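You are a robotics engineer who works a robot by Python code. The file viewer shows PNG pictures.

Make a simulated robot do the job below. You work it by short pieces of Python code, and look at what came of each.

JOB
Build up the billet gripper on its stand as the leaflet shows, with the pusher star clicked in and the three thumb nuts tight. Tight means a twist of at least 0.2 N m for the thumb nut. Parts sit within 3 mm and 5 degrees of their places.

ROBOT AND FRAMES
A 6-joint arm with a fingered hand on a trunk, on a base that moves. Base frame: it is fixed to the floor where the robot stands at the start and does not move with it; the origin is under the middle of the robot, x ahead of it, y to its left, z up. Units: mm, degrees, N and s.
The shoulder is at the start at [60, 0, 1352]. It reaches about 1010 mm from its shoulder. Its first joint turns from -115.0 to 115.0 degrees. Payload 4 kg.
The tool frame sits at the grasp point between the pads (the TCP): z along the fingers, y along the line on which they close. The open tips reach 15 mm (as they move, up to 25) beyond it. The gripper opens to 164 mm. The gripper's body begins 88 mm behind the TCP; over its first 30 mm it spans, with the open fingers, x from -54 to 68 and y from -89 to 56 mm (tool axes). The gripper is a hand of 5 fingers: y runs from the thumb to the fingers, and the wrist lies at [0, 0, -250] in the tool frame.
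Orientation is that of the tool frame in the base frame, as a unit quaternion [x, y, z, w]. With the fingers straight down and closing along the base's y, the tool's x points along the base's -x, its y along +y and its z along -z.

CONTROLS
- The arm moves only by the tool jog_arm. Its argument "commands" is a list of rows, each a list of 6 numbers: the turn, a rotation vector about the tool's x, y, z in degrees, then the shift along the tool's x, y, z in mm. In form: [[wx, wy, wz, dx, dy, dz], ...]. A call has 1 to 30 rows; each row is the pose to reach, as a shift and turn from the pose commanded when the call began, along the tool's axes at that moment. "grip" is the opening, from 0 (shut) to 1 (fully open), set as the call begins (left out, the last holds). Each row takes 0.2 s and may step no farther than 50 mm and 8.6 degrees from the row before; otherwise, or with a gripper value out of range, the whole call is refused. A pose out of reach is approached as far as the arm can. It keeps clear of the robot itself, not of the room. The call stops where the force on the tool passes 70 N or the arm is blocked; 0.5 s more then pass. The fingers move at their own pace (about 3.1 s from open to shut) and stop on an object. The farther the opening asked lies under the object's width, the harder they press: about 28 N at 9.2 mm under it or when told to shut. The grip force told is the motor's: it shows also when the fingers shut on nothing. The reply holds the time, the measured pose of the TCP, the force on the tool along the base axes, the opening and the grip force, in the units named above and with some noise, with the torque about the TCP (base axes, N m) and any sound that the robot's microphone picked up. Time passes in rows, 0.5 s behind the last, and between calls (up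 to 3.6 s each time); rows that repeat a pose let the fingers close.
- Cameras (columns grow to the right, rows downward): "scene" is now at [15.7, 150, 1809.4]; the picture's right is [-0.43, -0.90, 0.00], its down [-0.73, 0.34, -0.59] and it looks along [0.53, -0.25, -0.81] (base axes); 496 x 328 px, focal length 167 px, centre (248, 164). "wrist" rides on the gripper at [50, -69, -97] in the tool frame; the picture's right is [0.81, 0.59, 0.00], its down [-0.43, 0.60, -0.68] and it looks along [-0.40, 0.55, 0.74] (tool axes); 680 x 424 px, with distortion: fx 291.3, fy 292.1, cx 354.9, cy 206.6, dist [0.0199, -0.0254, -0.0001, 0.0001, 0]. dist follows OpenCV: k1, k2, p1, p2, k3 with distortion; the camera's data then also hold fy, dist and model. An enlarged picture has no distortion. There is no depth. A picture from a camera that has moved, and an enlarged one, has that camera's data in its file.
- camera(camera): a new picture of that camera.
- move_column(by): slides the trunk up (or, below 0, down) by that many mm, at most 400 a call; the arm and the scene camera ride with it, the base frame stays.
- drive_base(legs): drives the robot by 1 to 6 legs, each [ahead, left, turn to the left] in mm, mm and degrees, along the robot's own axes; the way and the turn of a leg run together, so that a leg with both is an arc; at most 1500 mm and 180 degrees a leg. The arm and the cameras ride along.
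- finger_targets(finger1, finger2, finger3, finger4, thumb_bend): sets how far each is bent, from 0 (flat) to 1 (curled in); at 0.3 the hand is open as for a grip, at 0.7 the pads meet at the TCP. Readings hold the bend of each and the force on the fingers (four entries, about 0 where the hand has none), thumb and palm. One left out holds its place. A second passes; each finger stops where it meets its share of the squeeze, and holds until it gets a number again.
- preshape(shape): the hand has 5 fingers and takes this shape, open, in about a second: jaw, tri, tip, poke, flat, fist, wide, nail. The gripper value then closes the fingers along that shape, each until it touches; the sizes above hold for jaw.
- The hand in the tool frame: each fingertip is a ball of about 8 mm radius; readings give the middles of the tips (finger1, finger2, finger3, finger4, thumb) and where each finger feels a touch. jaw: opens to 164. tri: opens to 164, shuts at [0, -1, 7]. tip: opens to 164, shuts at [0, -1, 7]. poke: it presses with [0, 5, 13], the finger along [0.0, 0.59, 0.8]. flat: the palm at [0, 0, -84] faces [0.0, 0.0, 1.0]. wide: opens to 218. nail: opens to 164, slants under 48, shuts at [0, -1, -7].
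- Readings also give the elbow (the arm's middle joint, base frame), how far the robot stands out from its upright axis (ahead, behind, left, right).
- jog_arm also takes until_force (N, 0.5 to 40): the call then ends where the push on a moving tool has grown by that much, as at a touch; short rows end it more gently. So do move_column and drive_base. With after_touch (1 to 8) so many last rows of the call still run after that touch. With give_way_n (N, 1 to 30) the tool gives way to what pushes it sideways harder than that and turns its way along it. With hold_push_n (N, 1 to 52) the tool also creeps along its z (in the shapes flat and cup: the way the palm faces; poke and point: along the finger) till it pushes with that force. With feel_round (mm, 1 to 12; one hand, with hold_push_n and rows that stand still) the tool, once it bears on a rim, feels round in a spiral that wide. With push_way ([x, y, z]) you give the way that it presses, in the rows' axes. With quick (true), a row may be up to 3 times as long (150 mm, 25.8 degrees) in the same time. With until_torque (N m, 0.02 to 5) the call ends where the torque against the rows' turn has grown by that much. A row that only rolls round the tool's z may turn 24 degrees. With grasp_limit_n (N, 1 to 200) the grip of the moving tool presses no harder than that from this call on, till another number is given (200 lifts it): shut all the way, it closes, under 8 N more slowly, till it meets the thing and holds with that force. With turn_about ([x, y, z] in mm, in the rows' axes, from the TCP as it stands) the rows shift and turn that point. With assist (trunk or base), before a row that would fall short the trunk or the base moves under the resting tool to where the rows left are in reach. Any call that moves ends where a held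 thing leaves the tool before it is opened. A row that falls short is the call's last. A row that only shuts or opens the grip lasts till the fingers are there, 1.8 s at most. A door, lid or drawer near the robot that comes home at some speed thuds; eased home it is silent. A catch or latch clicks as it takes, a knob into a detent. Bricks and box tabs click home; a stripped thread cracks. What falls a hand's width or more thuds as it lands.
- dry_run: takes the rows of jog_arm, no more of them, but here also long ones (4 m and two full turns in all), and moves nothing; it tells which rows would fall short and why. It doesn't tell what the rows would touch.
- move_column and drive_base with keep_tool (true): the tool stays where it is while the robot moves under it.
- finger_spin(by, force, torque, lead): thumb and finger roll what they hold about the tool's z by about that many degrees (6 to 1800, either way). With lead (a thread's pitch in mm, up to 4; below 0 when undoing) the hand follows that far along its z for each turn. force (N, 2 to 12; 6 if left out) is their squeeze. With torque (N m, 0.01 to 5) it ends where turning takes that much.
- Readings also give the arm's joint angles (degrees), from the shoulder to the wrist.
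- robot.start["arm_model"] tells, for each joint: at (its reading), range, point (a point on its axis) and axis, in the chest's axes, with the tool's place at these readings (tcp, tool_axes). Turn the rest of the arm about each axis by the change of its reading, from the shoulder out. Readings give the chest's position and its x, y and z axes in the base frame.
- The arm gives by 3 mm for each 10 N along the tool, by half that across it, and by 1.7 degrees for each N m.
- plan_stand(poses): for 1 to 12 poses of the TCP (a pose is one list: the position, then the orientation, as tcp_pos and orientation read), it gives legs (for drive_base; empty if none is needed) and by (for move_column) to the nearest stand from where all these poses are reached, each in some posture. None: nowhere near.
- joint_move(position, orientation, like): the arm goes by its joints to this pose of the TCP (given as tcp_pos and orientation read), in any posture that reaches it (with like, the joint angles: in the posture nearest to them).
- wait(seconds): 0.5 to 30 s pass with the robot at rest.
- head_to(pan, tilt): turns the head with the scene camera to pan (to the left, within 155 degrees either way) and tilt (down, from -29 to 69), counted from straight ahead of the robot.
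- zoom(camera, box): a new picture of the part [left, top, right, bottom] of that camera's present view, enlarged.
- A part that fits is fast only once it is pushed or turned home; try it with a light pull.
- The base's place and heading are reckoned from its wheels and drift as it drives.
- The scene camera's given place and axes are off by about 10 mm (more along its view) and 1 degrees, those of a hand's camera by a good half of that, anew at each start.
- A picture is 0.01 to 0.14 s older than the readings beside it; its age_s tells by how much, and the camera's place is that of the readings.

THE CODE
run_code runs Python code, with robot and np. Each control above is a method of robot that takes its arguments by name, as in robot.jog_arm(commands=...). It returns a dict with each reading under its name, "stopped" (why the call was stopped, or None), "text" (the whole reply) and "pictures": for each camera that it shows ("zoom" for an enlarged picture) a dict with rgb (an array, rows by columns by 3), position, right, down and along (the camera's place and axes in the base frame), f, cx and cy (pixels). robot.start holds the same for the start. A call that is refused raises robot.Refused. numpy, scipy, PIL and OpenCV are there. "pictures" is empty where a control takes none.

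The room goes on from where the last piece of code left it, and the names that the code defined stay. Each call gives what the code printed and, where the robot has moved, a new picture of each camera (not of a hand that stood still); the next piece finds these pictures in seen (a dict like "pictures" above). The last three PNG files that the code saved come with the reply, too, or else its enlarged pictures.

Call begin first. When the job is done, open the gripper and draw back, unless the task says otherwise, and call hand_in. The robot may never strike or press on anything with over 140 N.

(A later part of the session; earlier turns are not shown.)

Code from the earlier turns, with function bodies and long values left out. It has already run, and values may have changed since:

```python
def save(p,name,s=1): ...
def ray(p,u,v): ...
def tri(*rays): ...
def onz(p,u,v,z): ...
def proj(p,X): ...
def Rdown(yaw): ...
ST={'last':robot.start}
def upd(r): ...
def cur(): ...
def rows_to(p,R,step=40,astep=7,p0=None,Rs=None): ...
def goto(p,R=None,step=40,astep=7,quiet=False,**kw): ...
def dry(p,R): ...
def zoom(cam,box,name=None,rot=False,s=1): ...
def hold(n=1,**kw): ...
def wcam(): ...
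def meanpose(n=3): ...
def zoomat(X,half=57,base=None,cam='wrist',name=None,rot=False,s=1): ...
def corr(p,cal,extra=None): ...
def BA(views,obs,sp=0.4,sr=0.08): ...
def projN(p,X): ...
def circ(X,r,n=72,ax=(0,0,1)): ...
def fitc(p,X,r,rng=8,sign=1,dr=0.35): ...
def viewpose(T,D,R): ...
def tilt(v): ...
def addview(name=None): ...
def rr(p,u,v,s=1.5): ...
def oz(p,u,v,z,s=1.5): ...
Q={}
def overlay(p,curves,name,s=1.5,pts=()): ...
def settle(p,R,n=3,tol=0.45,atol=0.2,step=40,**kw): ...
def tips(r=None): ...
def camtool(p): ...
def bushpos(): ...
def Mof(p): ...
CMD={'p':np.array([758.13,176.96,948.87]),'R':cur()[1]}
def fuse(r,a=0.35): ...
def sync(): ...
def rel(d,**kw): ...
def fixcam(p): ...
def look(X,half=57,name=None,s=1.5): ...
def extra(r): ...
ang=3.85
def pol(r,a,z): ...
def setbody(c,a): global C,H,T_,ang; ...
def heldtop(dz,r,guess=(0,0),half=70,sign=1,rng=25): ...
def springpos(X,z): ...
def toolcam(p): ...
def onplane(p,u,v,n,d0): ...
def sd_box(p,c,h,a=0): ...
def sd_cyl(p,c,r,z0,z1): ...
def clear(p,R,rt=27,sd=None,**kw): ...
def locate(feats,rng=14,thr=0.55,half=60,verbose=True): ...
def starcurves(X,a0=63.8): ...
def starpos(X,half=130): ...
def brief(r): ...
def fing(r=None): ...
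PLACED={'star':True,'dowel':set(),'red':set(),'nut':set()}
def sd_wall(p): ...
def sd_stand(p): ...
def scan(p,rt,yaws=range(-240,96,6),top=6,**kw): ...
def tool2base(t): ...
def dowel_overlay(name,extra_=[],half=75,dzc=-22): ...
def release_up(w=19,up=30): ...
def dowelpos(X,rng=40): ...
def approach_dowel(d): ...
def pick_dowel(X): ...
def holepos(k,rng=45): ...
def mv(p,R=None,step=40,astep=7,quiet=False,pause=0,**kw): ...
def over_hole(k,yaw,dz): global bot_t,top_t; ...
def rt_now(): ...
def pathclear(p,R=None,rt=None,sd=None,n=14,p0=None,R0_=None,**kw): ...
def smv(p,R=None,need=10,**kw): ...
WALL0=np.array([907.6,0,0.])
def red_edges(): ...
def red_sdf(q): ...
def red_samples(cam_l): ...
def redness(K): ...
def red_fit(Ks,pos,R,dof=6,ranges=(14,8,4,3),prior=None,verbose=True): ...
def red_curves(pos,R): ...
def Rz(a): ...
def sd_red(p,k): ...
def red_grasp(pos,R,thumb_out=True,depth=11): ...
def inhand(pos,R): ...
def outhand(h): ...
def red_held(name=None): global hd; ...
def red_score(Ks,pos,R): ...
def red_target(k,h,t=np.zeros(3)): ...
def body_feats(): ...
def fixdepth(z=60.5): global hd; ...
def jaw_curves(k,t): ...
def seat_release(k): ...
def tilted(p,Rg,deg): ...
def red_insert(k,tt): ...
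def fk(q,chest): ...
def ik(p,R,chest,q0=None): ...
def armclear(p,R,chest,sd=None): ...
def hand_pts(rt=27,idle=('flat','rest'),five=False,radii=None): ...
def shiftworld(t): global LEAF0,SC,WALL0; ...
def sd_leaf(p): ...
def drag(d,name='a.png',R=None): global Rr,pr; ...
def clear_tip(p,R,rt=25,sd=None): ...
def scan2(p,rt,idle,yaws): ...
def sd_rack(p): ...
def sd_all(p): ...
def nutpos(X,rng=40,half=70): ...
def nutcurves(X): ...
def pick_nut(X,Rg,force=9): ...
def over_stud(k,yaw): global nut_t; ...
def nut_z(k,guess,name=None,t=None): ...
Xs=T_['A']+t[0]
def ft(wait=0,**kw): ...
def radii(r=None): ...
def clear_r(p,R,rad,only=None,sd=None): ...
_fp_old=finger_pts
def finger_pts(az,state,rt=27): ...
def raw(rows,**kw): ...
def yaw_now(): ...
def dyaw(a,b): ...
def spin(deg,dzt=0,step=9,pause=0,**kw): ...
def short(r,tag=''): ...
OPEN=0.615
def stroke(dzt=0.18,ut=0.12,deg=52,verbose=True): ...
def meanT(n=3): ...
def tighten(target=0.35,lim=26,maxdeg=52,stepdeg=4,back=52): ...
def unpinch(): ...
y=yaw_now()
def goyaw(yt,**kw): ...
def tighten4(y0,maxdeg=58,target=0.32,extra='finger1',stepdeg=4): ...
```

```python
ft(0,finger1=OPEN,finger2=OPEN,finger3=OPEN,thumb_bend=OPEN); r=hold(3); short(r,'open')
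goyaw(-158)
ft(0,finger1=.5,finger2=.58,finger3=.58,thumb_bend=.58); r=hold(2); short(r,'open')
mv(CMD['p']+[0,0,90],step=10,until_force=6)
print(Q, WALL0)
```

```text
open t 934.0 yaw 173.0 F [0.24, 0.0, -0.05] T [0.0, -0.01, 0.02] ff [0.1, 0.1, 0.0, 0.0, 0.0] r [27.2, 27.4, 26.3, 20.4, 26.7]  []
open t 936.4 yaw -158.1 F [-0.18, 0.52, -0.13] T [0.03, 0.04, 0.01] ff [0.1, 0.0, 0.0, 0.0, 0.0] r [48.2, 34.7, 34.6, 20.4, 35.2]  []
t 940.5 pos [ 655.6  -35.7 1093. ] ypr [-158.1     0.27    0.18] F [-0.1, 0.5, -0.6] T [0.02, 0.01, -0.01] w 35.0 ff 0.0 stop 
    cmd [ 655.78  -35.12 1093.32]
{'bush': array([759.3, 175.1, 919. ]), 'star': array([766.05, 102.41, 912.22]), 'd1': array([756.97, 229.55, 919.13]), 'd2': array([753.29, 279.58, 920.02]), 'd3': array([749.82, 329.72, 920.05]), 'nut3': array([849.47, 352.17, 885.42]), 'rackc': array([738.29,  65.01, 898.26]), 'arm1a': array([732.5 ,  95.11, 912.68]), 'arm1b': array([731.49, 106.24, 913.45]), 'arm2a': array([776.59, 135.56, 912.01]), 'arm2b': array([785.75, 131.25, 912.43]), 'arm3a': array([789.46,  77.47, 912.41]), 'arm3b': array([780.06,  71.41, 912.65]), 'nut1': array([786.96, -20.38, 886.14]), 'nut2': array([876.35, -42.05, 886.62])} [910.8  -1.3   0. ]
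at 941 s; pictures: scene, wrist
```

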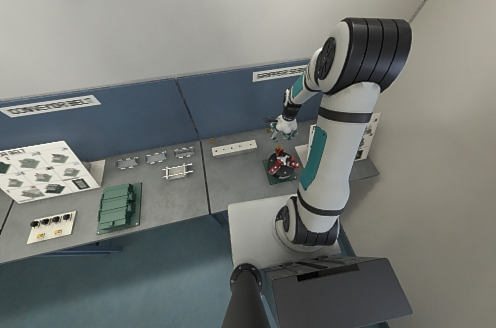

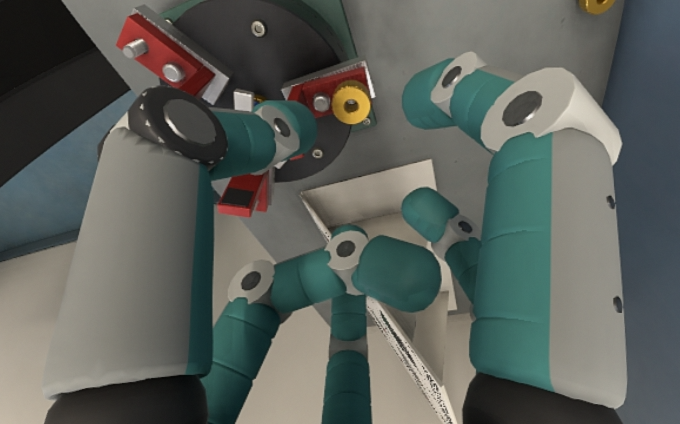

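```python
print(PLACED)
RAD1=[26,26,90,26,26]
N2=Q['nut2'].copy()
def u_(a): return np.array([np.cos(np.radians(a)),np.sin(np.radians(a)),0])
for a in range(-56,70,15):
    yaw=a-54;R=Rdown(yaw)
    out=[]
    for pull_az in (184,):
        for s in (0,30,55):
            tip=N2+u_(4)*24+u_(pull_az)*s; p=tip-u_(a)*90; p[2]=882
            out.append((clear_r(p,R,RAD1,sd=sd_wall),clear_r(p,R,RAD1,sd=lambda x:np.minimum(sd_stand(x),sd_rack(x))),clear_r(p,R,RAD1,sd=sd_leaf)))
    print(a,yaw,out)
```

```text
{'star': True, 'dowel': {'B', 'A', 'C'}, 'red': {'B', 'A', 'C'}, 'nut': set()}
-56 -110 [((-12, 'f2'), (12, 'th'), (192, 'f4')), ((18, 'f2'), (11, 'th'), (178, 'f4')), ((43, 'f2'), (-10, 'f1'), (169, 'f4'))]
-41 -95 [((4, 'f3'), (16, 'f1'), (169, 'f4')), ((34, 'f3'), (0, 'f1'), (154, 'f4')), ((59, 'f3'), (0, 'f1'), (145, 'f4'))]
-26 -80 [((4, 'f3'), (18, 'f1'), (150, 'f4')), ((34, 'f3'), (18, 'f1'), (134, 'f4')), ((59, 'f3'), (18, 'f1'), (123, 'f4'))]
-11 -65 [((4, 'f3'), (38, 'cam'), (138, 'f4')), ((34, 'f3'), (14, 'cam'), (118, 'f4')), ((59, 'f3'), (2, 'cam'), (105, 'f4'))]
4 -50 [((4, 'f3'), (28, 'cam'), (106, 'th')), ((34, 'f3'), (5, 'cam'), (95, 'th')), ((59, 'f3'), (-6, 'cam'), (92, 'th'))]
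19 -35 [((4, 'f3'), (58, 'cam'), (78, 'cam')), ((34, 'f3'), (44, 'cam'), (68, 'th')), ((59, 'f3'), (27, 'f1'), (59, 'th'))]
34 -20 [((4, 'f3'), (44, 'cam'), (44, 'cam')), ((34, 'f3'), (31, 'cam'), (31, 'cam')), ((59, 'f3'), (30, 'cam'), (30, 'cam'))]
49 -5 [((4, 'f3'), (53, 'cam'), (53, 'cam')), ((34, 'f3'), (24, 'cam'), (24, 'cam')), ((59, 'f3'), (0, 'cam'), (0, 'cam'))]
64 10 [((-12, 'f4'), (89, 'f1'), (89, 'f1')), ((18, 'f4'), (62, 'cam'), (62, 'cam')), ((43, 'f4'), (37, 'cam'), (37, 'cam'))]
at 941 s; pictures: none, as the robot has not moved
```

```python
PLACED['nut'].add('A')
hold(1,grasp_limit_n=200)
ft(0,finger1=.5,finger2=.5,finger3=.3,thumb_bend=.5)
r=ft(1,finger4=.62); print(radii(r))
r=ft(0.5,finger1=.62,finger2=.62,thumb_bend=.62); print(radii(r))
a=24;Rp=Rdown(a-54)
tip=N2+u_(4)*24; p=tip-u_(a)*90
mv([730,-50,1110],Rdown(-95),step=20,astep=7,quiet=True)
print(pathclear([p[0]-25,p[1],1080],Rp))
smv([p[0]-25,p[1],1080],Rp,step=20,astep=7)
smv([p[0]-25,p[1],945],Rp,step=15,pause=1)
X,s,K=nutpos(N2,44);print(X,s);overlay(K,nutcurves(X),'a.png')
```

```text
[(48.2, 6.5), (48.6, 6.5), (91.1, 7.7), (23.8, 6.8), (48.4, 7.2)]
[(25.2, 5.0), (24.7, 7.6), (91.1, 7.7), (24.2, 5.9), (24.7, 6.8)]
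(28.5, 'f3', 1.0)
t 950.7 pos [ 793.4  -79.4 1079.5] ypr [-30.13   0.06  -0.22] F [-0.4, 0.3, -0.5] T [0.01, 0.03, -0.02] w 13.5 ff 0.1 stop 
    cmd [ 793.32  -78.8  1079.62]
t 953.2 pos [793.7 -73.  948.2] ypr [-29.8   -0.31   0.27] F [0.8, 0.4, 0.6] T [0.0, 0.02, 0.0] w 13.5 ff 0.1 stop 
    cmd [793.54 -74.03 947.37]
[874.11 -42.19 886.62] 2.65
at 953 s; pictures: scene, wrist, a.png
```

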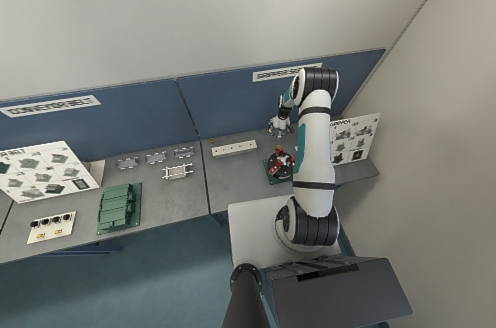

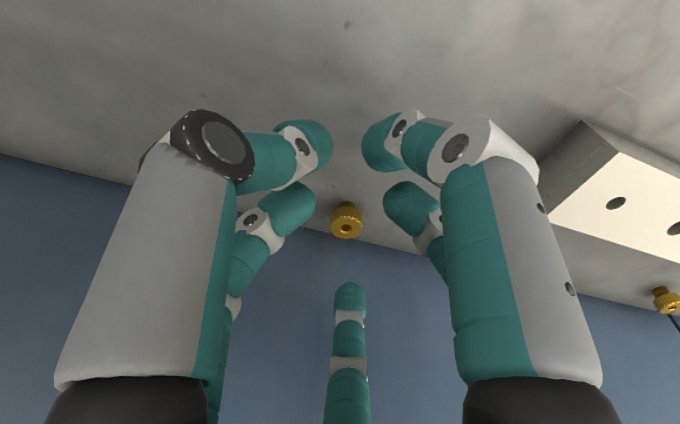

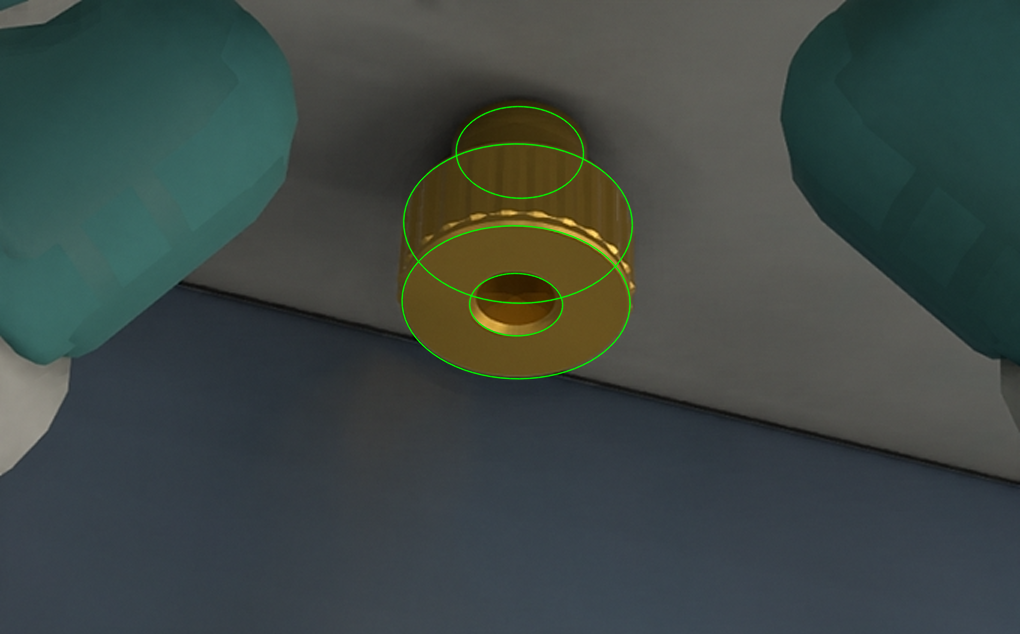

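```python
print(ST['last']['text'])
r=upd(robot.wait(seconds=1));print(r['tcp_pos'],r['joint angles'],r['chest position'],r['mean force'])
print(robot.dry_run(commands=[[0,0,0,0,0,30],[0,0,0,0,0,65]])['text'])
```

```text
clock: 953.2
tcp_pos: [793.7, -73.0, 948.2]
orientation: [0.257, 0.966, 0.003, 0.002]
force: [0.8, 0.4, 0.6]
ft_torque: [0.0, 0.02, 0.0]
grip_width: 13.5
finger_force: 0.1
shape: fingers
bend: [0.62, 0.62, 0.3, 0.62, 0.62]
finger forces: [0.0, 0.0, 0.1, 0.0, 0.1, 0.1]
fingertips: [[22.3, -7.8, 5.8], [14.7, 19.9, 7.6], [-53.5, 73.7, 7.7], [-22.9, -7.7, 5.9], [0.1, -24.7, 6.8]]
joint angles: [12.7, 59.6, 0.0, 82.8, 0.6, 37.3, -73.6]
elbow: [519.8, -13.6, 1495.1]
joints allow a turn about the tool's z of: [240.0, -100.0]
trunk travel left (down, up): [-880.0, 110.0]
robot x, y, heading: [141.9, 56.3, -0.3]
stands out: [744.0, 348.0, 317.0, 318.0]
chest position: [146.4, 60.7, 1351.8]
chest axes: [[1.0, -0.0048, -0.002], [0.0048, 1.0, -0.0003], [0.002, 0.0003, 1.0]]
head pan, tilt: [-10.1, 62.1]
[793.9, -72.8, 948.0] [12.7, 59.6, 0.0, 82.8, 0.6, 37.3, -73.6] [146.5, 60.6, 1351.8] [0.25, 0.03, 0.06]
every row is in reach
fingertips at the last pose, as now bent (base frame): [[770.0, -70.0, 875.0], [791.0, -50.0, 874.0], [877.0, -38.0, 875.0], [810.0, -93.0, 875.0], [782.0, -96.0, 874.0]]
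at 954 s; pictures: scene, wrist
```

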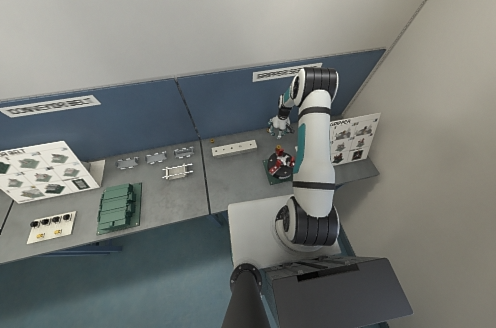

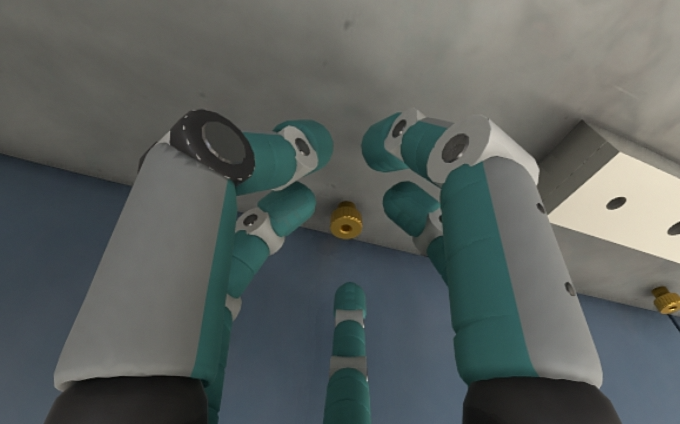

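```python
sync()
def tip3():
    p_,R_=cur();return p_+R_.apply(ST['last']['fingertips'][2])
def tipoff(): return CMD['R'].apply(ST['last']['fingertips'][2])
N2=X.copy()
tgt=N2+u_(10)*24.5
p=tgt-tipoff();p[2]=915
print(p,pathclear(p,Rp))
mv(p,Rp,step=6,pause=2,until_force=4)
X,s,K=nutpos(N2,30);print(X,s,tip3(),tip3()-X)
K=look(X+[12,0,0],110)
wl=np.array([WALL0+u_(ang+90)*t_+[0,0,861.5] for t_ in np.linspace(-100,30,20)])
overlay(K,nutcurves(X)+[wl,circ(np.array([*tip3()[:2],875]),8),circ(tip3(),8)],'a.png')
```

```text
[815.09 -75.19 915.  ] (6.5, 'f3', 1.0)
t 956.3 pos [814.6 -77.9 912.9] ypr [-29.91  -0.05  -0.25] F [0.29, 0.14, -0.26] T [0.03, -0.02, 0.02] w 13.5 ff 0.0 stop 
    cmd [814.91 -76.17 914.24]
[876.62 -39.94 886.62] 2.61 [897.73 -40.72 905.11] [21.11 -0.78 18.49]
at 956 s; pictures: scene, wrist, a.png
```

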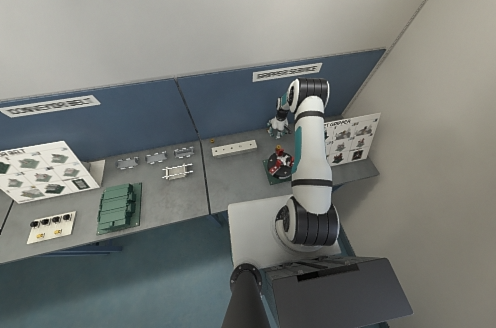

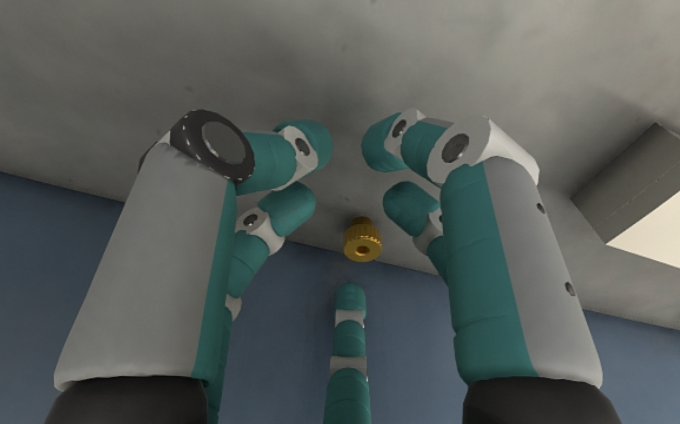

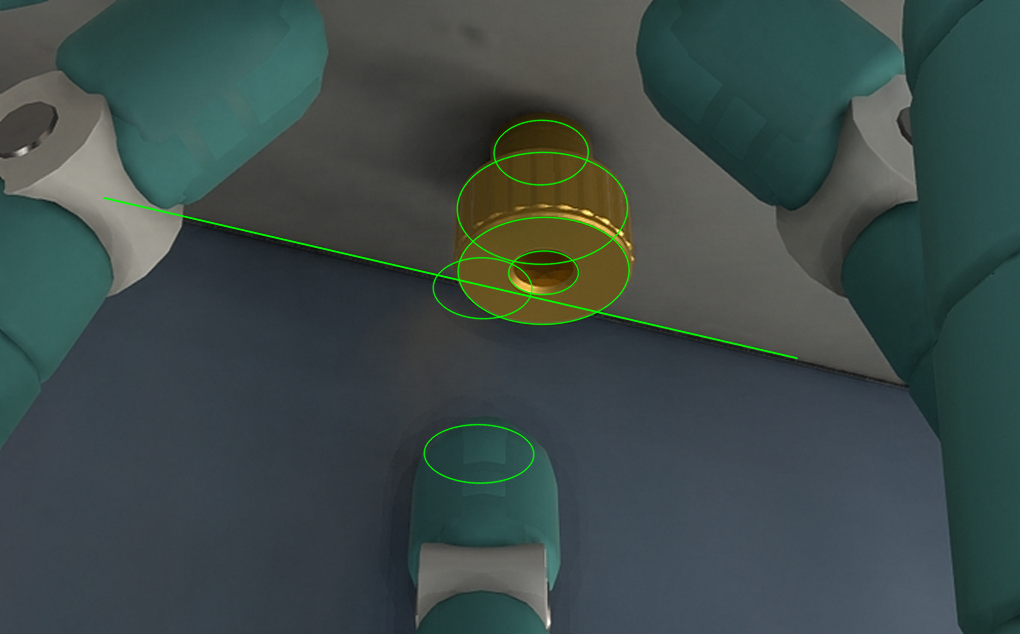

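```python
N2=X.copy()
rel([3,2.5,-8],step=3,pause=2,until_force=2.5)
X,s,K=nutpos(N2,24);print(X,s,tip3(),tip3()-X)
d=tip3()-X
if np.hypot(*d[:2])>22.3:
    dzz=875.5-tip3()[2]
    r=rel([0,0,dzz],step=2.5,pause=2,until_force=2.5)
    print(r['finger forces'])
    X,s,K=nutpos(N2,24);print(X,s,tip3(),tip3()-X)
K=look(X+[12,0,0],110)
overlay(K,nutcurves(X)+[wl,circ(tip3(),8)],'a.png')
```

```text
t 957.5 pos [817.1 -74.5 905.3] ypr [-30.02  -0.05  -0.25] F [-0.01, 0.23, -0.18] T [0.01, 0.0, -0.01] w 13.5 ff 0.0 stop 
    cmd [817.72 -73.86 906.02]
[876.22 -39.61 886.62] 2.52 [900.3  -37.48 897.51] [24.08  2.13 10.89]
t 960.2 pos [819.4 -75.9 885.7] ypr [-30.02  -0.05  -0.25] F [0.05, 0.0, 0.27] T [-0.04, 0.01, -0.01] w 13.5 ff 0.1 stop 
    cmd [818.21 -74.45 884.5 ]
[0.1, 0.0, 0.0, 0.0, 0.0, 0.0]
[874.33 -41.16 886.62] 2.51 [902.6  -38.88 877.91] [28.27  2.27 -8.71]
at 960 s; pictures: scene, wrist, a.png
```

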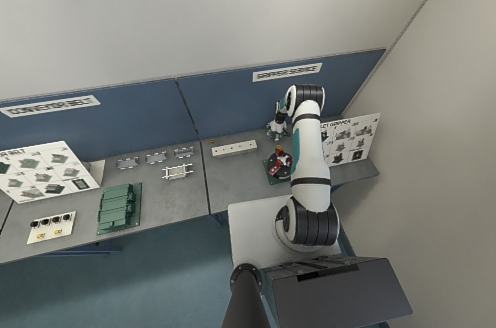

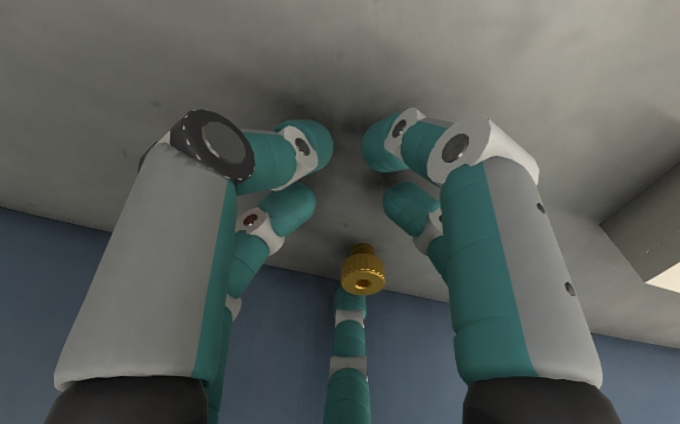

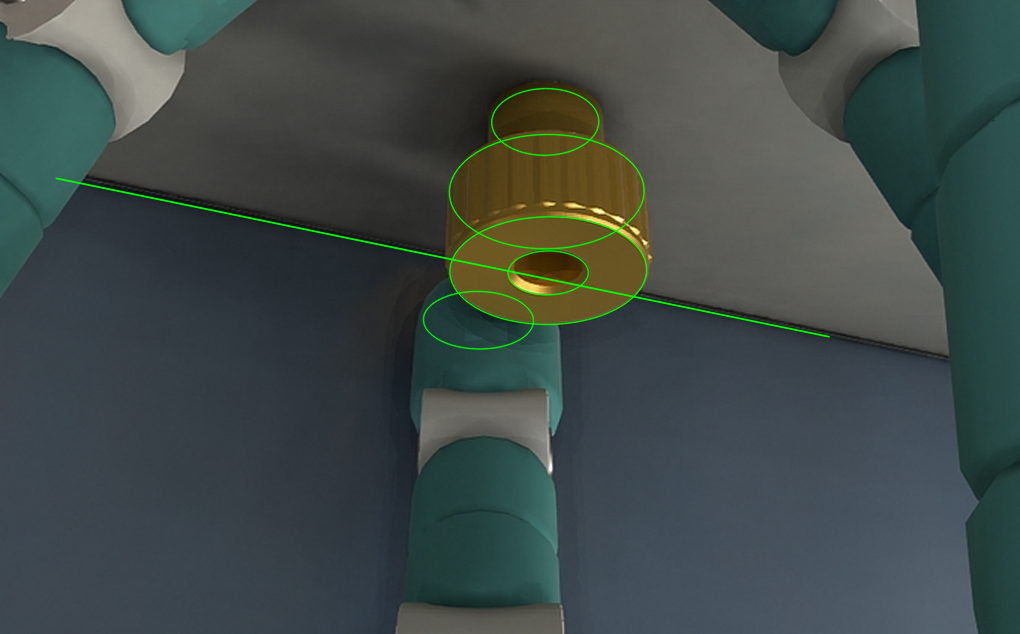

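```python
print(pathclear(CMD['p']+[-1.5,8,-2]+u_(200)*58, p0=CMD['p']+[-1.5,8,-2]+u_(200)*6))
rel([-1.5,7.5,-2],step=2,pause=1,until_force=2.5)
X,s,K=nutpos(N2,24);print(X,s,tip3(),tip3()-X)
r=rel(u_(202)*20,step=2,pause=1,until_force=3)
X,s,K=nutpos(N2+u_(202)*17,30);print(X,s,tip3(),tip3()-X)
K=look(X+[12,0,0],110)
overlay(K,nutcurves(X)+[wl,circ(tip3(),8)],'a.png')
```

```text
(10.0, 'f3', 0.0)
t 961.4 pos [814.5 -67.9 880.5] ypr [-30.02  -0.05  -0.25] F [-0.6, 0.3, -0.1] T [-0.01, -0.01, -0.02] w 13.5 ff 0.1 stop 
    cmd [816.19 -67.17 882.03]
[875.36 -41.8  886.62] 2.51 [897.7  -30.88 872.71] [ 22.34  10.91 -13.91]
t 964.2 pos [798.6 -74.7 880.7] ypr [-30.02  -0.05  -0.25] F [-0.1, 0.4, 0.2] T [-0.02, 0.02, -0.04] w 13.5 ff 0.0 stop 
    cmd [797.92 -74.67 881.66]
[863.47 -49.26 886.62] 1.53 [879.62 -38.85 873.42] [ 16.16  10.41 -13.21]
at 965 s; pictures: scene, wrist, a.png
```

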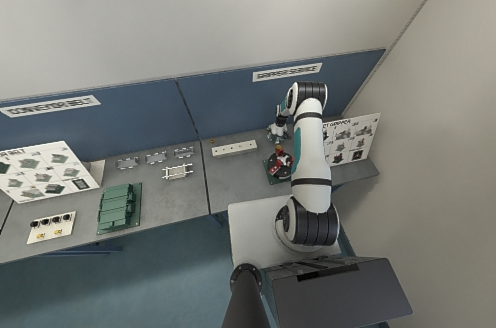

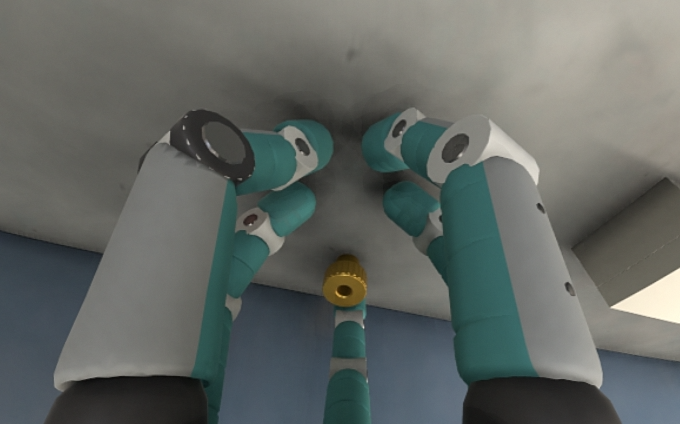

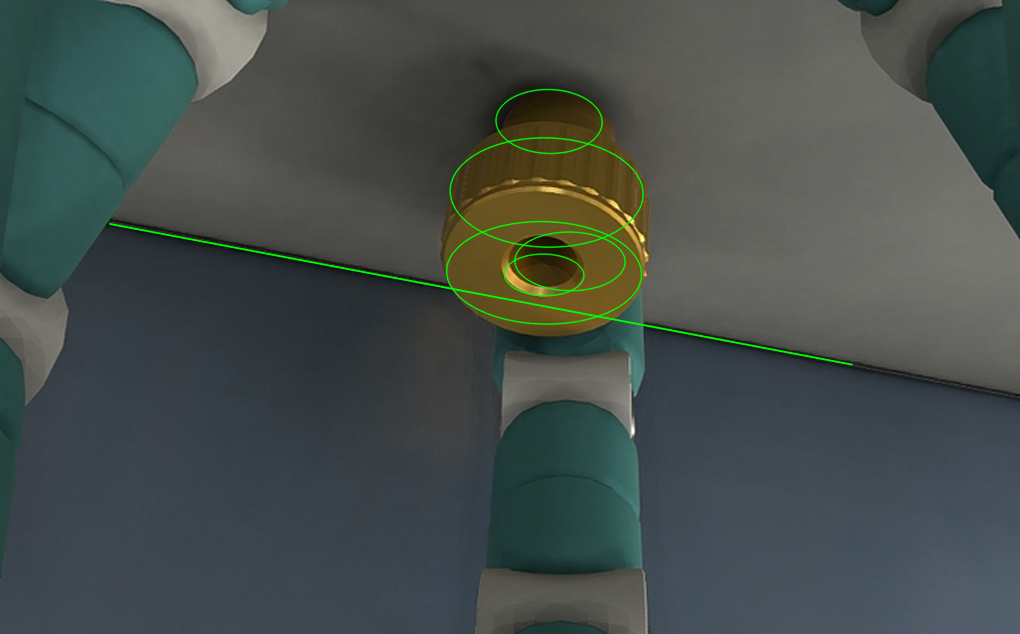

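```python
r=rel(u_(22)*9,step=1,pause=2,until_force=3)
X,s,K=nutpos(X,30);print(X,s,tip3(),tip3()-X)
K=look(X+[12,0,0],110)
overlay(K,nutcurves(X)+[wl,circ(tip3(),8)],'a.png')
for rt in (91,75,60,48): print(rt,np.array(_fp_old(0,'grip',rt)[0])[::3][:,[0,2]].round(0).tolist())
```

```text
t 967.1 pos [806.8 -70.2 881.8] ypr [-30.02  -0.05  -0.25] F [-0.34, 0.21, -0.08] T [-0.02, 0.0, 0.02] w 13.5 ff 0.1 stop 
    cmd [806.39 -71.04 881.69]
[865.1  -47.02 886.62] 2.5 [888.17 -34.55 875.12] [ 23.07  12.47 -11.51]
91 [[46.0, -100.0], [62.0, -75.0], [79.0, -51.0], [82.0, -40.0], [87.0, -23.0], [90.0, -13.0], [90.0, -1.0]]
75 [[46.0, -100.0], [62.0, -75.0], [78.0, -50.0], [78.0, -39.0], [78.0, -22.0], [77.0, -12.0], [76.0, -1.0]]
60 [[46.0, -100.0], [61.0, -74.0], [76.0, -49.0], [73.0, -38.0], [67.0, -22.0], [65.0, -12.0], [62.0, -1.0]]
48 [[46.0, -100.0], [58.0, -73.0], [71.0, -47.0], [66.0, -36.0], [59.0, -21.0], [55.0, -12.0], [51.0, -1.0]]
at 967 s; pictures: scene, wrist, a.png
```

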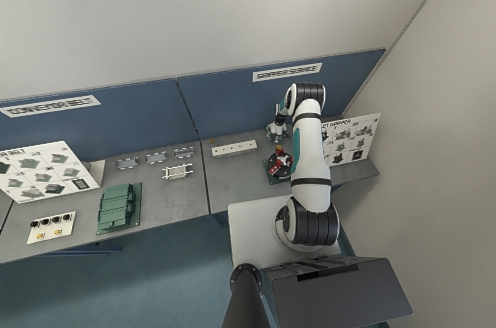

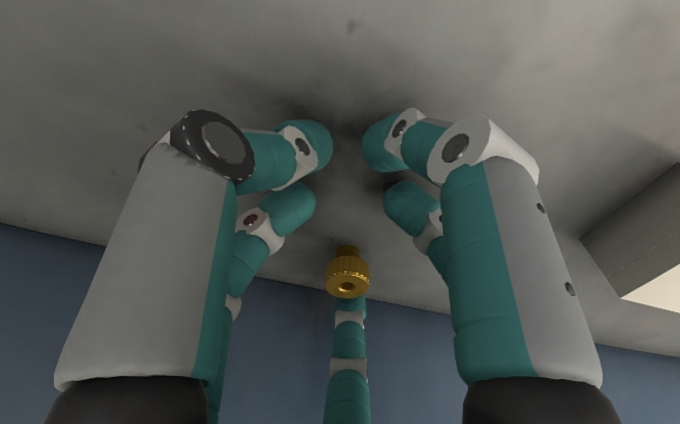

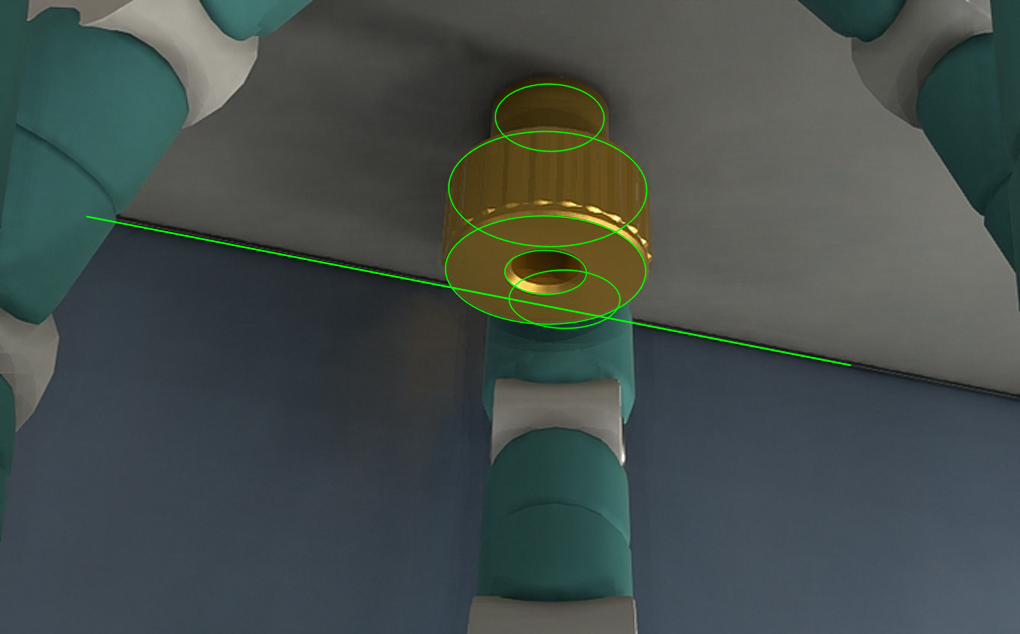

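```python
N2=X.copy()
rel([0,0,32],step=4,quiet=True)
r=ft(0.5,finger3=.405);print(radii(r))
tgt=N2+u_(24)*24.5
p=tgt-tipoff();p[2]=908
print(p,pathclear(p,Rp),pathclear([p[0],p[1],882],Rp,p0=p))
mv(p,Rp,step=4,pause=2,until_force=3)
X,s,K=nutpos(N2,24);print(X,s,tip3(),tip3()-X)
K=look(X+[12,0,0],110)
overlay(K,nutcurves(X)+[wl,circ(tip3(),8)],'a.png')
```

```text
[(23.6, 5.8), (24.7, 7.6), (70.0, 6.5), (24.2, 5.9), (24.7, 6.8)]
[823.25 -64.83 908.  ] (7.6, 'f3', 1.0) (7.6, 'f3', 0.31)
t 972.2 pos [822.7 -64.2 906.8] ypr [-29.91   0.05   0.25] F [0.1, 0.04, 0.17] T [0.0, 0.04, 0.04] w 13.5 ff 0.1 stop 
    cmd [823.1  -64.65 907.67]
[865.64 -46.85 886.62] 2.54 [886.86 -36.25 900.36] [21.22 10.61 13.74]
at 972 s; pictures: scene, wrist, a.png
```

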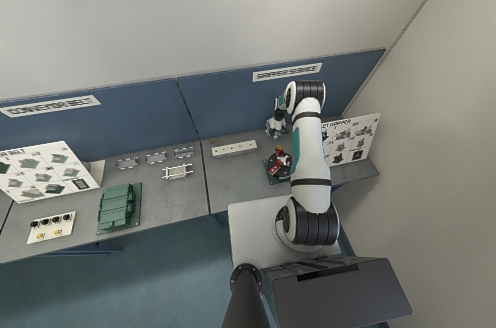

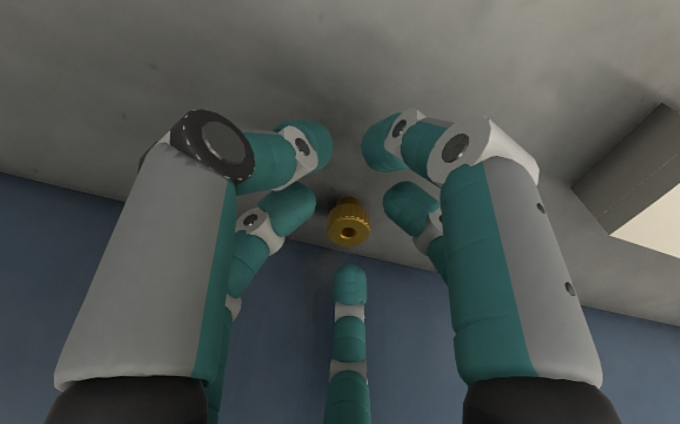

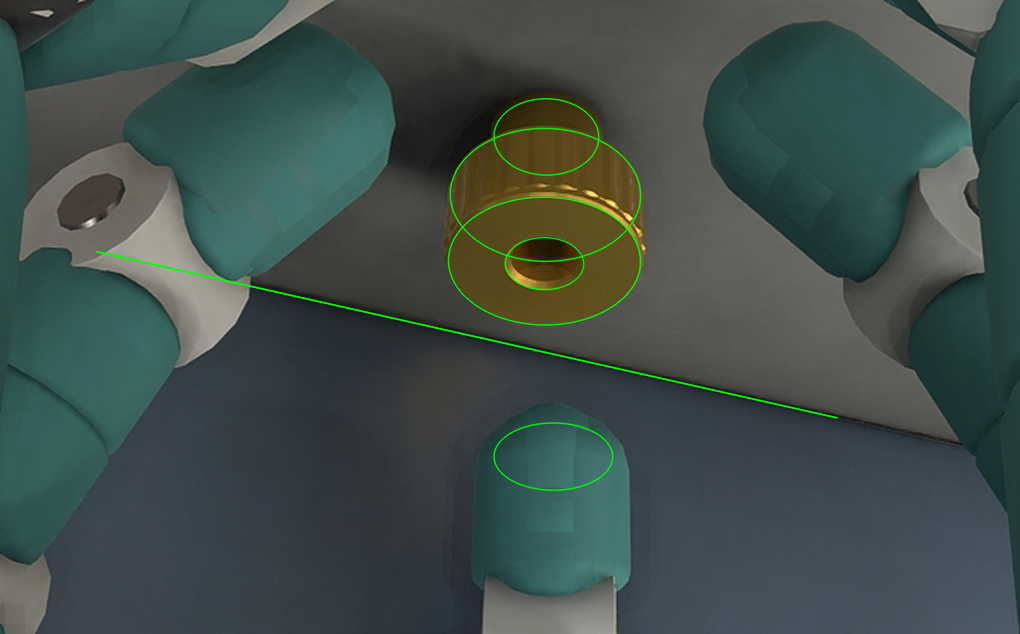

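```python
N2=X.copy()
mv(CMD['p']+u_(24)*1.2+[0,0,880.5-CMD['p'][2]],step=3,pause=1,until_force=2.5)
def drag(dist,az,guess,name='a.png'):
    r=rel(u_(az)*dist,step=1.5,pause=1,until_force=3)
    g=tip3()+u_(az)*21;g[2]=886.3
    X,s,K=nutpos(g,30);print('nut',X,s,'tip-nut',tip3()-X,'wall',sd_wall(X[None])[0].round(1))
    K=look(X-[0,0,8],90)
    overlay(K,nutcurves(X),name);return X,s
X,s=drag(16,204,N2)
```

```text
t 974.6 pos [822.8 -64.1 880.2] ypr [-29.91   0.05   0.25] F [0.1, 0.1, -0.6] T [0.0, 0.02, 0.0] w 13.5 ff 0.1 stop 
    cmd [823.77 -64.15 880.41]
t 977.2 pos [809.9 -70.8 881.3] ypr [-29.91   0.05   0.25] F [0.4, 0.7, -0.5] T [-0.01, 0.02, -0.02] w 13.5 ff 0.5 stop 
    cmd [809.35 -70.69 880.64]
nut [854.23 -51.25 886.3 ] 2.44 tip-nut [ 20.02   9.33 -11.83] wall 59.8
at 977 s; pictures: scene, wrist, a.png
```

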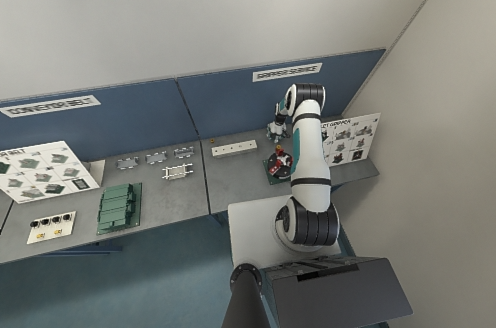

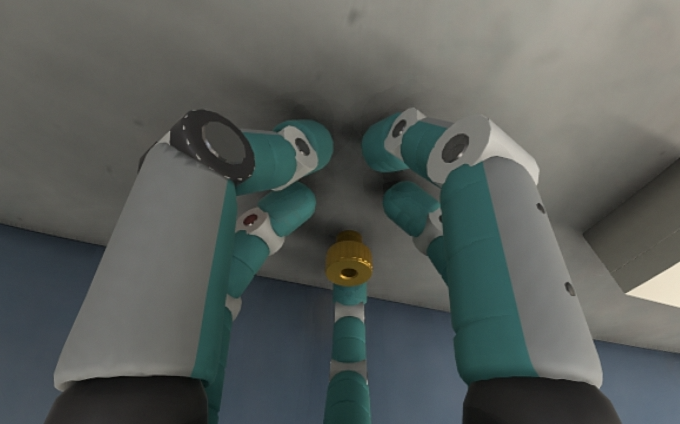

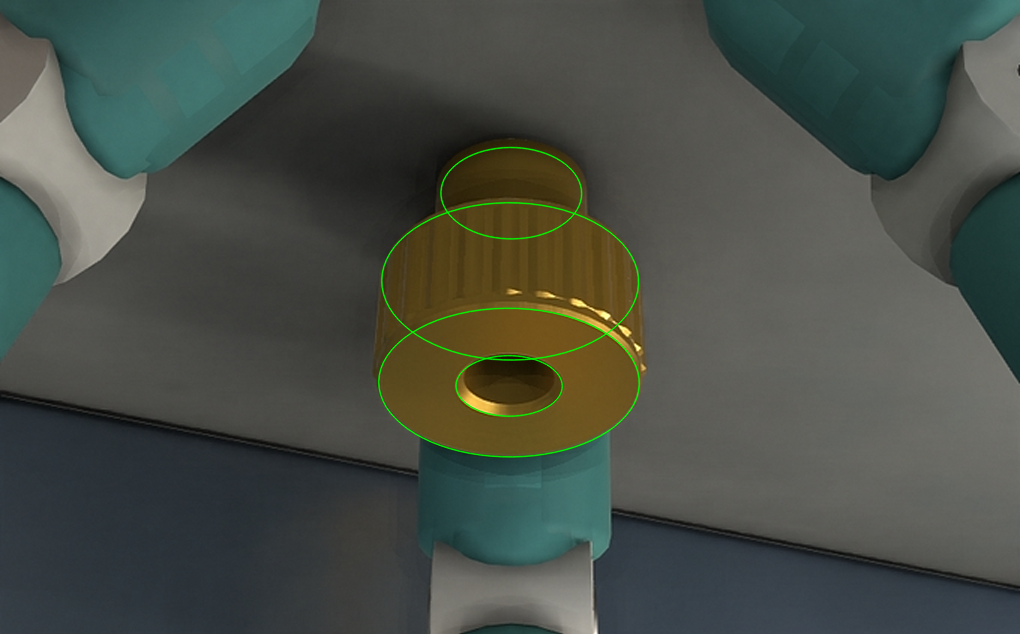

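```python
N2=X.copy()
for s_ in (30,40,50,60):
    Xt=N2+u_(204)*s_
    sc_=scan2([Xt[0],Xt[1],887],29,('flat','rest'),range(-250,80,10))
    print(s_,Xt.round(0),pathclear(CMD['p']+u_(204)*s_,p0=CMD['p']+u_(204)*10),sorted(sc_,key=lambda t:-t[1])[:6])
```

```text
30 [827. -63. 886.] (31.3, 'f3', 0.0) [(-80, 19, 'f1'), (-70, 19, 'f3'), (-130, 16, 'f2'), (-110, 16, 'f2'), (-60, 16, 'f3'), (-40, 16, 'f3')]
40 [818. -68. 886.] (31.3, 'f3', 0.0) [(-70, 28, 'f3'), (-130, 25, 'f2'), (-60, 25, 'f3'), (-40, 25, 'f3'), (-120, 24, 'f2'), (-50, 24, 'f3')]
50 [809. -72. 886.] (31.3, 'f3', 0.0) [(-40, 35, 'f3'), (-130, 34, 'f2'), (-120, 34, 'f2'), (-50, 34, 'f3'), (-140, 30, 'f1'), (-60, 29, 'cam')]
60 [799. -76. 886.] (31.3, 'f3', 0.0) [(-130, 42, 'f4'), (-50, 33, 'cam'), (-140, 31, 'f4'), (-120, 30, 'f4'), (-40, 30, 'f1'), (70, 30, 'f4')]
at 977 s; pictures: none, as the robot has not moved
```

```python
X,s=drag(22,204,N2)
d=tip3()-X;print(np.degrees(np.arctan2(d[1],d[0])))
if s>2.0 and abs(np.degrees(np.arctan2(d[1],d[0]))-24)<14:
    X,s=drag(24,204,N2,'b.png')
```

```text
t 980.6 pos [789.  -78.4 880.3] ypr [-29.91   0.05   0.25] F [0.3, 0.9, 0.1] T [-0.01, -0.01, 0.0] w 13.5 ff 0.3 stop 
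    cmd [789.18 -79.28 880.54]
nut [835.1  -59.92 886.3 ] 2.44 tip-nut [ 18.26  10.41 -12.83] wall 79.5
29.688433775080423
t 984.4 pos [767.4 -89.6 880.3] ypr [-29.91   0.05   0.25] F [0.4, 0.4, -1.3] T [0.0, -0.01, 0.01] w 13.5 ff 0.1 stop 
    cmd [767.3  -89.21 880.47]
nut [812.81 -70.07 886.3 ] 2.4 tip-nut [ 18.94   9.35 -12.83] wall 102.4
at 984 s; pictures: scene, wrist, a.png, b.png
```

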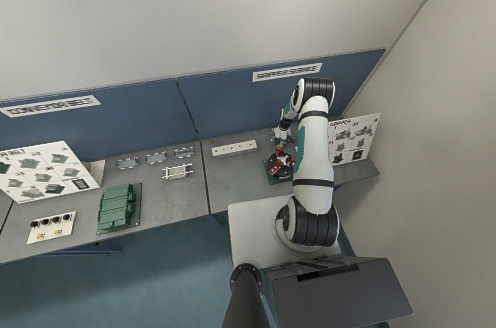

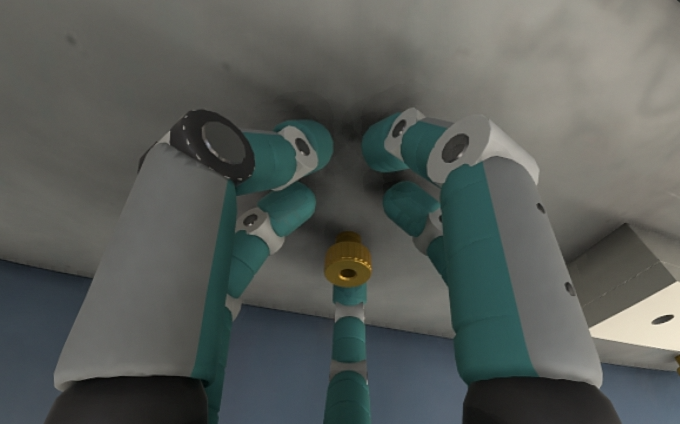

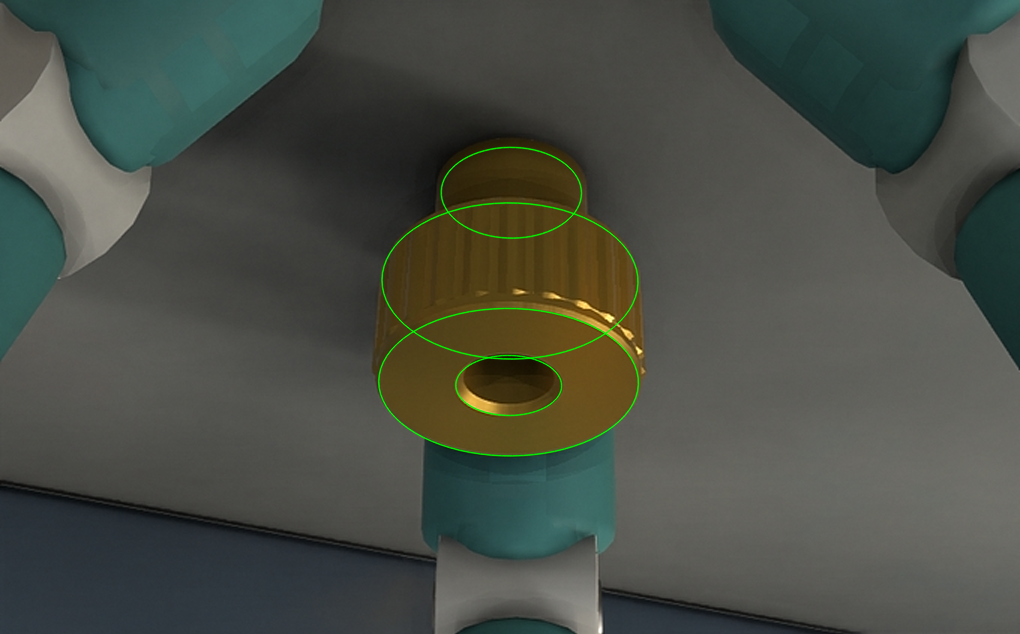

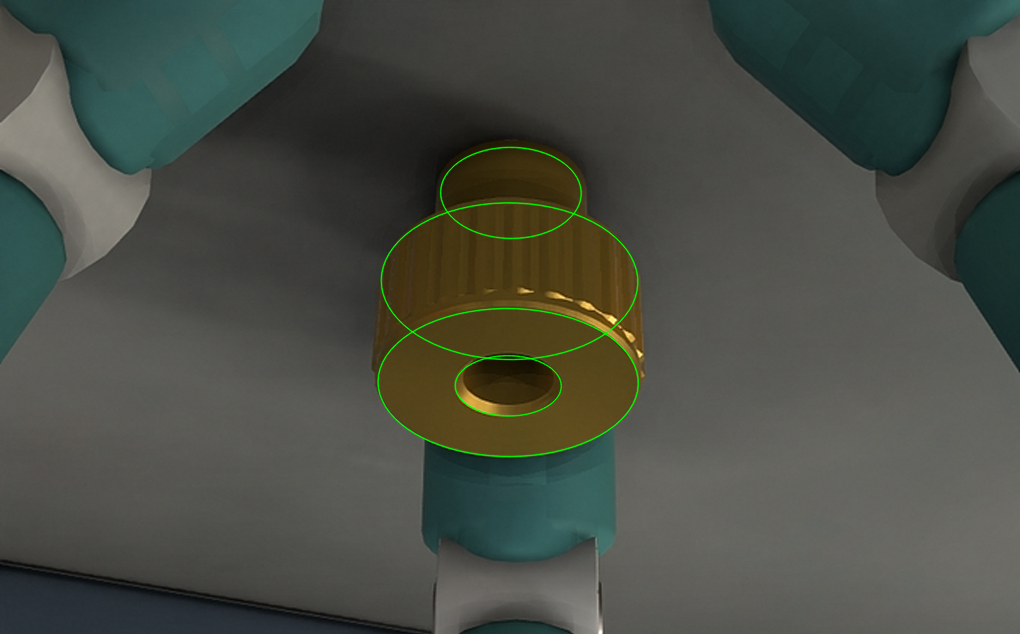

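```python
N2=X.copy()
rel(u_(24)*5,step=2,quiet=True)
rel([0,0,40],step=6,quiet=True)
smv([760,-60,1110],Rdown(-45),step=20,quiet=True)
print('open clear',pathclear(CMD['p'],rt=90,idle=('flat',),radii=[121,91,91,121,91]))
r=upd(robot.preshape(shape='tip'))
r=hold(8,grip=42/164);print(r['grip_width'],radii(r))
for k,ys in (('B',range(-70,10,8)),('C',range(-166,-100,8))):
    print(k,scan2([*T_[k][:2],1009],21,('flat','rest'),ys))
    print(armclear([*T_[k][:2],1004],Rdown(-38 if k=='B' else -134),ST['last']['chest position']))
    print(armclear([*T_[k][:2],1085],Rdown(-38 if k=='B' else -134),ST['last']['chest position']))
```

```text
open clear (55.6, 'f3', 0.0)
42.9 [(119.1, -12.1), (28.1, 6.3), (29.5, 5.4), (117.3, -10.7), (28.9, 6.7)]
B [(-70, 1, 'f4'), (-62, -11, 'f4'), (-54, -11, 'f4'), (-46, -2, 'f4'), (-38, -3, 'f4'), (-30, -2, 'f4'), (-22, -11, 'f4'), (-14, -11, 'f4'), (-6, 2, 'f4'), (2, -2, 'th')]
(array([  6.,  29., 140.,   0.,  12., -58.]), np.float64(0.0), 171.9)
(array([  6.,  13., 142.,   0.,  25., -58.]), np.float64(0.0), 252.2)
C [(-166, 1, 'f1'), (-158, -11, 'f1'), (-150, -11, 'f1'), (-142, -2, 'f1'), (-134, -3, 'f1'), (-126, -2, 'f1'), (-118, -11, 'f1'), (-110, -11, 'f1'), (-102, 2, 'f1')]
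(array([ 28.,  32., 131.,  -0.,  17.,  16.]), np.float64(0.0), 150.9)
(array([ 28.,  19., 133.,  -0.,  28.,  16.]), np.float64(0.0), 188.1)
at 994 s; pictures: scene, wrist
```

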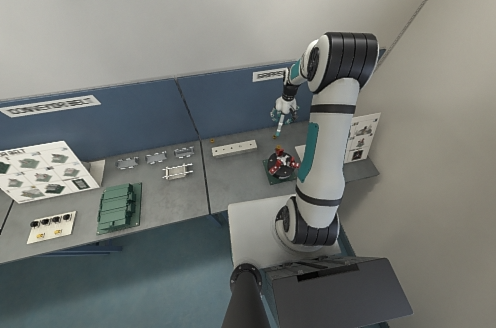

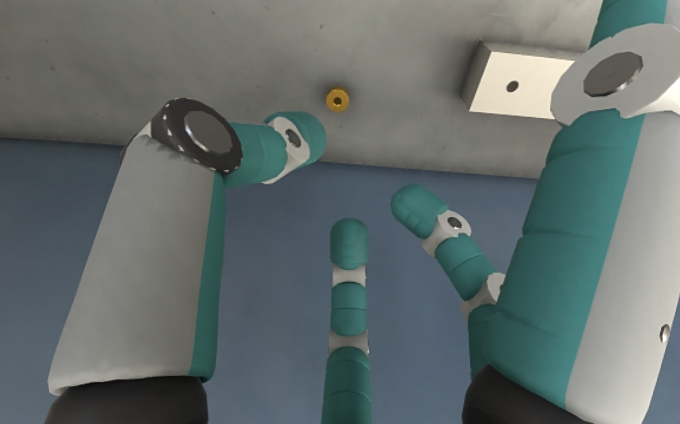

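```python
Rg=Rdown(-45)
smv([N2[0]-6,N2[1],1000],Rg,step=15,quiet=True)
smv([N2[0],N2[1],920],Rg,step=10,pause=1)
dz=pick_nut(N2,Rg,force=9)
print(dz,ST['last']['fingertips'])
```

```text
t 998.3 pos [813.6 -71.  917.2] ypr [-45.28   0.11   0.04] F [0.6, -1.3, 0.4] T [-0.02, 0.02, -0.02] w 42.9 ff 0.1 stop 
    cmd [813.22 -70.55 918.55]
[814.38 -69.23 886.3 ] 2.3
t 1001.1 pos [814.8 -70.4 886.8] ypr [-44.67  -0.15   0.06] F [0.3, -0.2, -0.2] T [-0.01, -0.01, 0.0] w 42.9 ff 0.1 stop 
    cmd [814.5  -69.56 886.94]
[812.78 -69.25 886.3 ] 2.34 [-1.72  0.3  -0.64]
t 1001.9 pos [812.2 -69.7 886.3] ypr [-45.18   0.36   0.03] F [0.2, -0.2, -0.8] T [-0.01, 0.0, 0.03] w 42.9 ff 0.2 stop 
    cmd [812.66 -69.35 886.85]
t 1004.6 pos [812.3 -69.4 885.9] ypr [-45.18   0.36   0.03] F [0.1, 0.04, 0.11] T [0.0, 0.01, -0.01] w 21.8 ff 8.6 stop 
   tips [[93.9, -29.6, 3.4], [10.8, 15.6, 6.0], [-11.5, 16.0, 7.4], [-91.7, -30.0, 3.5], [0.3, -17.3, 5.5]] ff [0.0, 3.7, 4.4, 0.0, 6.3, 0.0] touch [None, [7.7, 10.2, 6.3], [-7.8, 11.0, 7.4], None, [-1.0, -11.5, 5.5]]
   tips [[91.6, -29.8, 5.4], [10.8, 15.6, 6.0], [-10.9, 15.8, 6.2], [-90.0, -28.8, 5.4], [0.3, -17.3, 5.5]] ff [0.1, 4.7, 5.5, 0.1, 8.1, 0.0] touch [None, [7.4, 10.0, 5.6], [-8.0, 10.5, 6.2], None, [-1.5, -12.6, 6.4]]
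[-0.17 -0.07 -0.55] 2.25
-0.5542058255496158 [[91.6, -29.8, 5.4], [10.8, 15.6, 6.0], [-10.9, 15.8, 6.2], [-90.0, -28.8, 5.4], [0.3, -17.3, 5.5]]
at 1007 s; pictures: scene, wrist, a.png, b.png
```

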